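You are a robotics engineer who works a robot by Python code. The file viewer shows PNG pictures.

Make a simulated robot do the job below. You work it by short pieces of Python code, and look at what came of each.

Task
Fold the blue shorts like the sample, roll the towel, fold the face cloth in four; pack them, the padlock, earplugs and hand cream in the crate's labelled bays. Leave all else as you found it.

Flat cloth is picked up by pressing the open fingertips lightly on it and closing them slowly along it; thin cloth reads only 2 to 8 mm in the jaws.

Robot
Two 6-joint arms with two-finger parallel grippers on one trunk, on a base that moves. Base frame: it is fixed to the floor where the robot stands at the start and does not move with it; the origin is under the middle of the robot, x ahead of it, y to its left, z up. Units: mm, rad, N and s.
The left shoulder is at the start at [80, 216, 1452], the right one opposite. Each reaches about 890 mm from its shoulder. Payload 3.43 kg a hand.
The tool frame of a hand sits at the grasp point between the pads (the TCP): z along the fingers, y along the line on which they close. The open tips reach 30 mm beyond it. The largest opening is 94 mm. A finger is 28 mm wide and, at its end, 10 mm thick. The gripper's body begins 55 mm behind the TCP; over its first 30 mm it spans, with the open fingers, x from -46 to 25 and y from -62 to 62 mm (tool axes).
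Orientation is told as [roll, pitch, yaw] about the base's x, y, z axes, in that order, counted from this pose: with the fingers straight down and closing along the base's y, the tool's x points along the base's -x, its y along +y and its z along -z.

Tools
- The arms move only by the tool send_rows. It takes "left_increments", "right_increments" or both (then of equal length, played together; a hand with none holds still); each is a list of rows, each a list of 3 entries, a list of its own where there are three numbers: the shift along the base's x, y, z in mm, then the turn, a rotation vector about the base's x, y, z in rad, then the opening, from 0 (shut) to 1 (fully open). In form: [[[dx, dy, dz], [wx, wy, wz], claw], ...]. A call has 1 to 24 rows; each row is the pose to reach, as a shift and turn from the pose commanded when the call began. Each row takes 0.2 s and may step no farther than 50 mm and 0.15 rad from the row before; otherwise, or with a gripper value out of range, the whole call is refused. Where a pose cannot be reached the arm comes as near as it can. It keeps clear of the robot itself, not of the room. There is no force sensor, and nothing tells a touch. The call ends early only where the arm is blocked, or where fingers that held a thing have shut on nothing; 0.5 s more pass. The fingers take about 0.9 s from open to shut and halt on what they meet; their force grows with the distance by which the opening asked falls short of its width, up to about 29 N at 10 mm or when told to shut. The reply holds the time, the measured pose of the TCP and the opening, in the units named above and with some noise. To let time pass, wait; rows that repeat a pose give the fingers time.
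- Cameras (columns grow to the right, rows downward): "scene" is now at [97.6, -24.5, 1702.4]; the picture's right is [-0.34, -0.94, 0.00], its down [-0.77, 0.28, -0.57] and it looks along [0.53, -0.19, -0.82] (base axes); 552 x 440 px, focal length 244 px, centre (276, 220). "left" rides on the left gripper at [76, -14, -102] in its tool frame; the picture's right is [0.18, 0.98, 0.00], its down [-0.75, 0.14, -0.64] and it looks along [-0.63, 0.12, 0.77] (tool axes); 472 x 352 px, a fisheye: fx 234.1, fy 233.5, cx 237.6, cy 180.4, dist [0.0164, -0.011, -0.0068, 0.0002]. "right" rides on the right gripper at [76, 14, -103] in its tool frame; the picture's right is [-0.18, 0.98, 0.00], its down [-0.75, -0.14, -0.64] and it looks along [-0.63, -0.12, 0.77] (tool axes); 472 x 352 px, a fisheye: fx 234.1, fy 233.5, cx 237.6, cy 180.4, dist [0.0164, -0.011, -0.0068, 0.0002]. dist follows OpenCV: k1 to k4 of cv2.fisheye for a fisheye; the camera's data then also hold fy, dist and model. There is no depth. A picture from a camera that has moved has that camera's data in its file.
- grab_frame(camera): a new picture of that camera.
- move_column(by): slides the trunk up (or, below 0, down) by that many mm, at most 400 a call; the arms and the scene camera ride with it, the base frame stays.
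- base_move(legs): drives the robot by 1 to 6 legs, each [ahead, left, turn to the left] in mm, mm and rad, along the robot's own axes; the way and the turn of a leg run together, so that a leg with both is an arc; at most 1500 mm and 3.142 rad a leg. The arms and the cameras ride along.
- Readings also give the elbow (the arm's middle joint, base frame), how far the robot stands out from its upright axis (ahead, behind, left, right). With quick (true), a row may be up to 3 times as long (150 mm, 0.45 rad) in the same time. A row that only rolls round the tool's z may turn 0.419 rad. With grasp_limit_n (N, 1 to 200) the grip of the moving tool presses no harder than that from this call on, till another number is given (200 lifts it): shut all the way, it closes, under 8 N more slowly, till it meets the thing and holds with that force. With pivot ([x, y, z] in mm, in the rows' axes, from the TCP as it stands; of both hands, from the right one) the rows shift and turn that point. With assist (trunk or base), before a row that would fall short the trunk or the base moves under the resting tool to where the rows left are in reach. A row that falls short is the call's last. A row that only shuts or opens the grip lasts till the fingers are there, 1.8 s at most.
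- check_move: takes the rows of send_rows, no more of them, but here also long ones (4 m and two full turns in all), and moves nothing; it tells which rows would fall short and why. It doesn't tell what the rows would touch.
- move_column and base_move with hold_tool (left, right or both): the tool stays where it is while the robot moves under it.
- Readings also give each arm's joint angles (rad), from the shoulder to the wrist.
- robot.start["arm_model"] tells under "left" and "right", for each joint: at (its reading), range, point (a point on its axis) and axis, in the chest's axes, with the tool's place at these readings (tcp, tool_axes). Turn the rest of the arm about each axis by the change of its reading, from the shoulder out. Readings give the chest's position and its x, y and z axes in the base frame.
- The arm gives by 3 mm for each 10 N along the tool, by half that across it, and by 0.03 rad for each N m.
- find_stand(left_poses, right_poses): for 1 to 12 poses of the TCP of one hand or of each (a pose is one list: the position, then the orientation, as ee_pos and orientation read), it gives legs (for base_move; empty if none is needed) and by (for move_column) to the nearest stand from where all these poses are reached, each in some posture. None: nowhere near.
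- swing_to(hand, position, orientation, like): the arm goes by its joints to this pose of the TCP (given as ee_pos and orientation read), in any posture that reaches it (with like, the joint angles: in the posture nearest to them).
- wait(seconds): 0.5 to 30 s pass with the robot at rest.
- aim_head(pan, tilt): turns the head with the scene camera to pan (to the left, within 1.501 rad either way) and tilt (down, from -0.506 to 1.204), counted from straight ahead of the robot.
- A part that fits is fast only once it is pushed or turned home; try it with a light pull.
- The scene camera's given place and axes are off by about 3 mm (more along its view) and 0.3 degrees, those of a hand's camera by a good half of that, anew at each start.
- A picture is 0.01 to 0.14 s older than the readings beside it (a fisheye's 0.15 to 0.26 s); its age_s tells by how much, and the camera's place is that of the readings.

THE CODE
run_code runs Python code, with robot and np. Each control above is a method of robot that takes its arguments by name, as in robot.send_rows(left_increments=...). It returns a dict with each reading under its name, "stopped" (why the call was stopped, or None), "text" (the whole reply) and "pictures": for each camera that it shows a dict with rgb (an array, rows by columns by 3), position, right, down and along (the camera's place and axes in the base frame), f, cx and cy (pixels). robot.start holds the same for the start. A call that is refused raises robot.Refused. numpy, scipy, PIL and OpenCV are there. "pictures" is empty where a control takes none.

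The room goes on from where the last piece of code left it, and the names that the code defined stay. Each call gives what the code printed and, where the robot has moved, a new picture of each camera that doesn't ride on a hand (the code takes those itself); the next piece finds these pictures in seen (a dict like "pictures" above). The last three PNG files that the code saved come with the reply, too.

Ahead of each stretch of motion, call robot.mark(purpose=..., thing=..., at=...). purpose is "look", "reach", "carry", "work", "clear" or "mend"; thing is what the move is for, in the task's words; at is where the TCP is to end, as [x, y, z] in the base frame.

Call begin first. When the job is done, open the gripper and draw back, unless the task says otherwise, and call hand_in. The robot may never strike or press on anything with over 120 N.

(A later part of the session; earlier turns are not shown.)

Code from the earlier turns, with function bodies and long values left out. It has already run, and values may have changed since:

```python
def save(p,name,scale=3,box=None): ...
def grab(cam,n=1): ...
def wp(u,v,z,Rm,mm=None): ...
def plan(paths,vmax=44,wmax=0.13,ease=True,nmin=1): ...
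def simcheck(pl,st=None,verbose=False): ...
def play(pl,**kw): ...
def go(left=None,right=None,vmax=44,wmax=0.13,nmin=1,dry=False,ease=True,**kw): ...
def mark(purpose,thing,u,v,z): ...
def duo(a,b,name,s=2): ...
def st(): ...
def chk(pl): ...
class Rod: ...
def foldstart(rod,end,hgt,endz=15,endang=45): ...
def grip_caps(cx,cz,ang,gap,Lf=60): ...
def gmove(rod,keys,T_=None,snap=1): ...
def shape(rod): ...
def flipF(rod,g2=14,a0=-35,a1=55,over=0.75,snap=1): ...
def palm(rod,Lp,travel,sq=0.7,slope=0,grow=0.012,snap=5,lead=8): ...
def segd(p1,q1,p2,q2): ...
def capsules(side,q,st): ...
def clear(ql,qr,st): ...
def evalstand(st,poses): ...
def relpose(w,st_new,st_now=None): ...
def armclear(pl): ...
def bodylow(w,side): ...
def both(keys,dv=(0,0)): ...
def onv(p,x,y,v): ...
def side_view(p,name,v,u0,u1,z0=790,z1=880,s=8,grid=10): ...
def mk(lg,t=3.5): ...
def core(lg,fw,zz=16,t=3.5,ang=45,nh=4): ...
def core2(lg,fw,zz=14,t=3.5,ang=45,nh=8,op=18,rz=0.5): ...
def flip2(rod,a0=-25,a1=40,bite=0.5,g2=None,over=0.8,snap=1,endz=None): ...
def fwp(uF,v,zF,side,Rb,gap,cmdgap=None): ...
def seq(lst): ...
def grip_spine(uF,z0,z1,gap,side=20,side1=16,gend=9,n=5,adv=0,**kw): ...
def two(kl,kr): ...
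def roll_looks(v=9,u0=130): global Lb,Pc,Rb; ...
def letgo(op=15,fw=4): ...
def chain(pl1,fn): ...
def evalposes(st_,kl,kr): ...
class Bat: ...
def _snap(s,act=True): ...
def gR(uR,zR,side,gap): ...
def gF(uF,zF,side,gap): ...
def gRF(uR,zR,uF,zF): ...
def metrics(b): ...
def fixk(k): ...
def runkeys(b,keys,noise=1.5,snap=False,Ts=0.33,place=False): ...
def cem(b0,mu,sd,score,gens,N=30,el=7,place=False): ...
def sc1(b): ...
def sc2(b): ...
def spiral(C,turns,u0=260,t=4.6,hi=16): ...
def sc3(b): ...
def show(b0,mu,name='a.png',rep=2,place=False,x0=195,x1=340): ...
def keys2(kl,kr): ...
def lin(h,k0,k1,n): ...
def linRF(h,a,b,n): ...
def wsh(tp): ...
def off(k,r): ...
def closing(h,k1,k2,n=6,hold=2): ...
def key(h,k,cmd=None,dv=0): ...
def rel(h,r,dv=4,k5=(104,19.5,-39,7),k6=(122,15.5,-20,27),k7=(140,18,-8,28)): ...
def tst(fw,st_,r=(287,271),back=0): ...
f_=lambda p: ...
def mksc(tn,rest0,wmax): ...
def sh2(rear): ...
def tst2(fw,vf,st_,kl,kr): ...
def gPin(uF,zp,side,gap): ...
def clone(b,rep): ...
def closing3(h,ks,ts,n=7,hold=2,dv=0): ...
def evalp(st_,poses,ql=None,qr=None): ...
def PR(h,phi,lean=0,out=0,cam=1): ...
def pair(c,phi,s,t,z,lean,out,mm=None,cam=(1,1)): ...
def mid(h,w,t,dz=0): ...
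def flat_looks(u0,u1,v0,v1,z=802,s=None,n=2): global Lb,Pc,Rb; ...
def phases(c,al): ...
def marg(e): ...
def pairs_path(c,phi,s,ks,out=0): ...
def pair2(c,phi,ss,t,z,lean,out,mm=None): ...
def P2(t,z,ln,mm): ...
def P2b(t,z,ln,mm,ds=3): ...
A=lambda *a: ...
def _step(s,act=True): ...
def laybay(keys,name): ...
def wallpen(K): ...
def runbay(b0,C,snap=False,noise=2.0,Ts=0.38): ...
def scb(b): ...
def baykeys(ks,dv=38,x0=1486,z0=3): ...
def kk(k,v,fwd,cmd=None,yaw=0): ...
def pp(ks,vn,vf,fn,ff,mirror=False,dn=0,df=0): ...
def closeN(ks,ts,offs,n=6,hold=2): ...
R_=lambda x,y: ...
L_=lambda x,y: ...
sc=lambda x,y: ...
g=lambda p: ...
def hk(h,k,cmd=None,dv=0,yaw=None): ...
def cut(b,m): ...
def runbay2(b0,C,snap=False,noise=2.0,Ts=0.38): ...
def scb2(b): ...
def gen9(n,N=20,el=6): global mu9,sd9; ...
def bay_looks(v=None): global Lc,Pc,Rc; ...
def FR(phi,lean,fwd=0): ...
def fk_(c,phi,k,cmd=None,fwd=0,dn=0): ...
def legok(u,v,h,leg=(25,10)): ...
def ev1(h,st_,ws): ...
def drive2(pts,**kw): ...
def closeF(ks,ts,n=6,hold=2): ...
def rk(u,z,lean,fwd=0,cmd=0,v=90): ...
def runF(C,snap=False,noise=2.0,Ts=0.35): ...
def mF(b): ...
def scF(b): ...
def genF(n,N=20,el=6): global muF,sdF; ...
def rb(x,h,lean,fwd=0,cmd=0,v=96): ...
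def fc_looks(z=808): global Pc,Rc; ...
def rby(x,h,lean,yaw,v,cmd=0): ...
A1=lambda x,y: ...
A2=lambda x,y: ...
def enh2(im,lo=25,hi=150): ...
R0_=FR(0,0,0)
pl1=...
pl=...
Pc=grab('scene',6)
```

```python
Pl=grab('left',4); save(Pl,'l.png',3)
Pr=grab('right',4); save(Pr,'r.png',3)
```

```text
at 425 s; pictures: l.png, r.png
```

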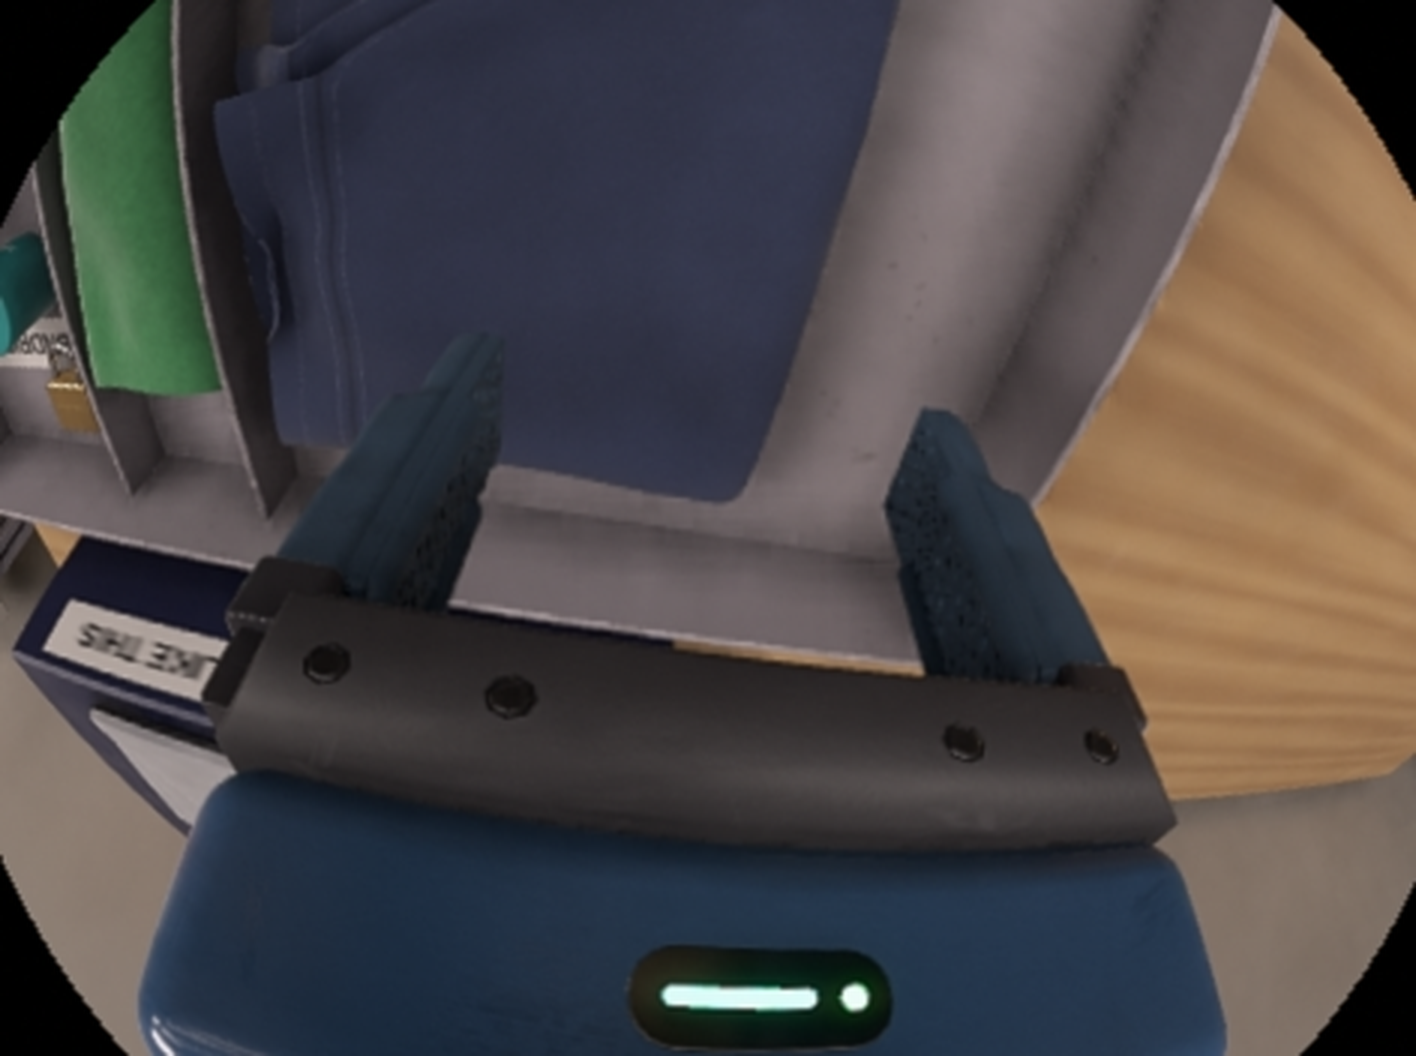

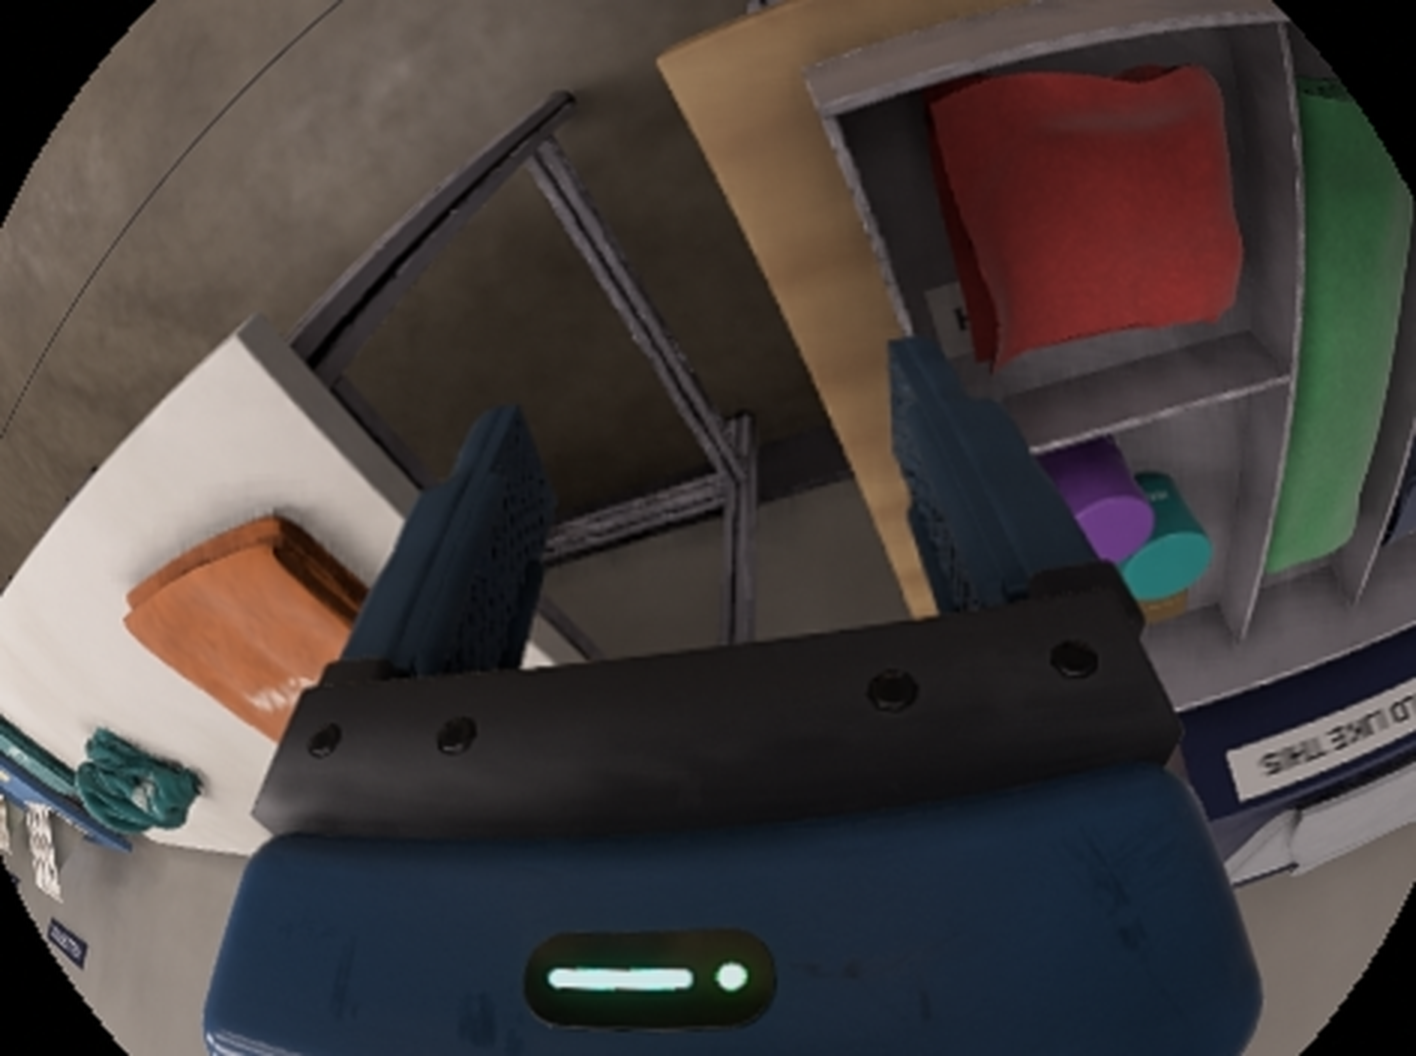

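Request:
hand_in()

```text
Handed in.
```

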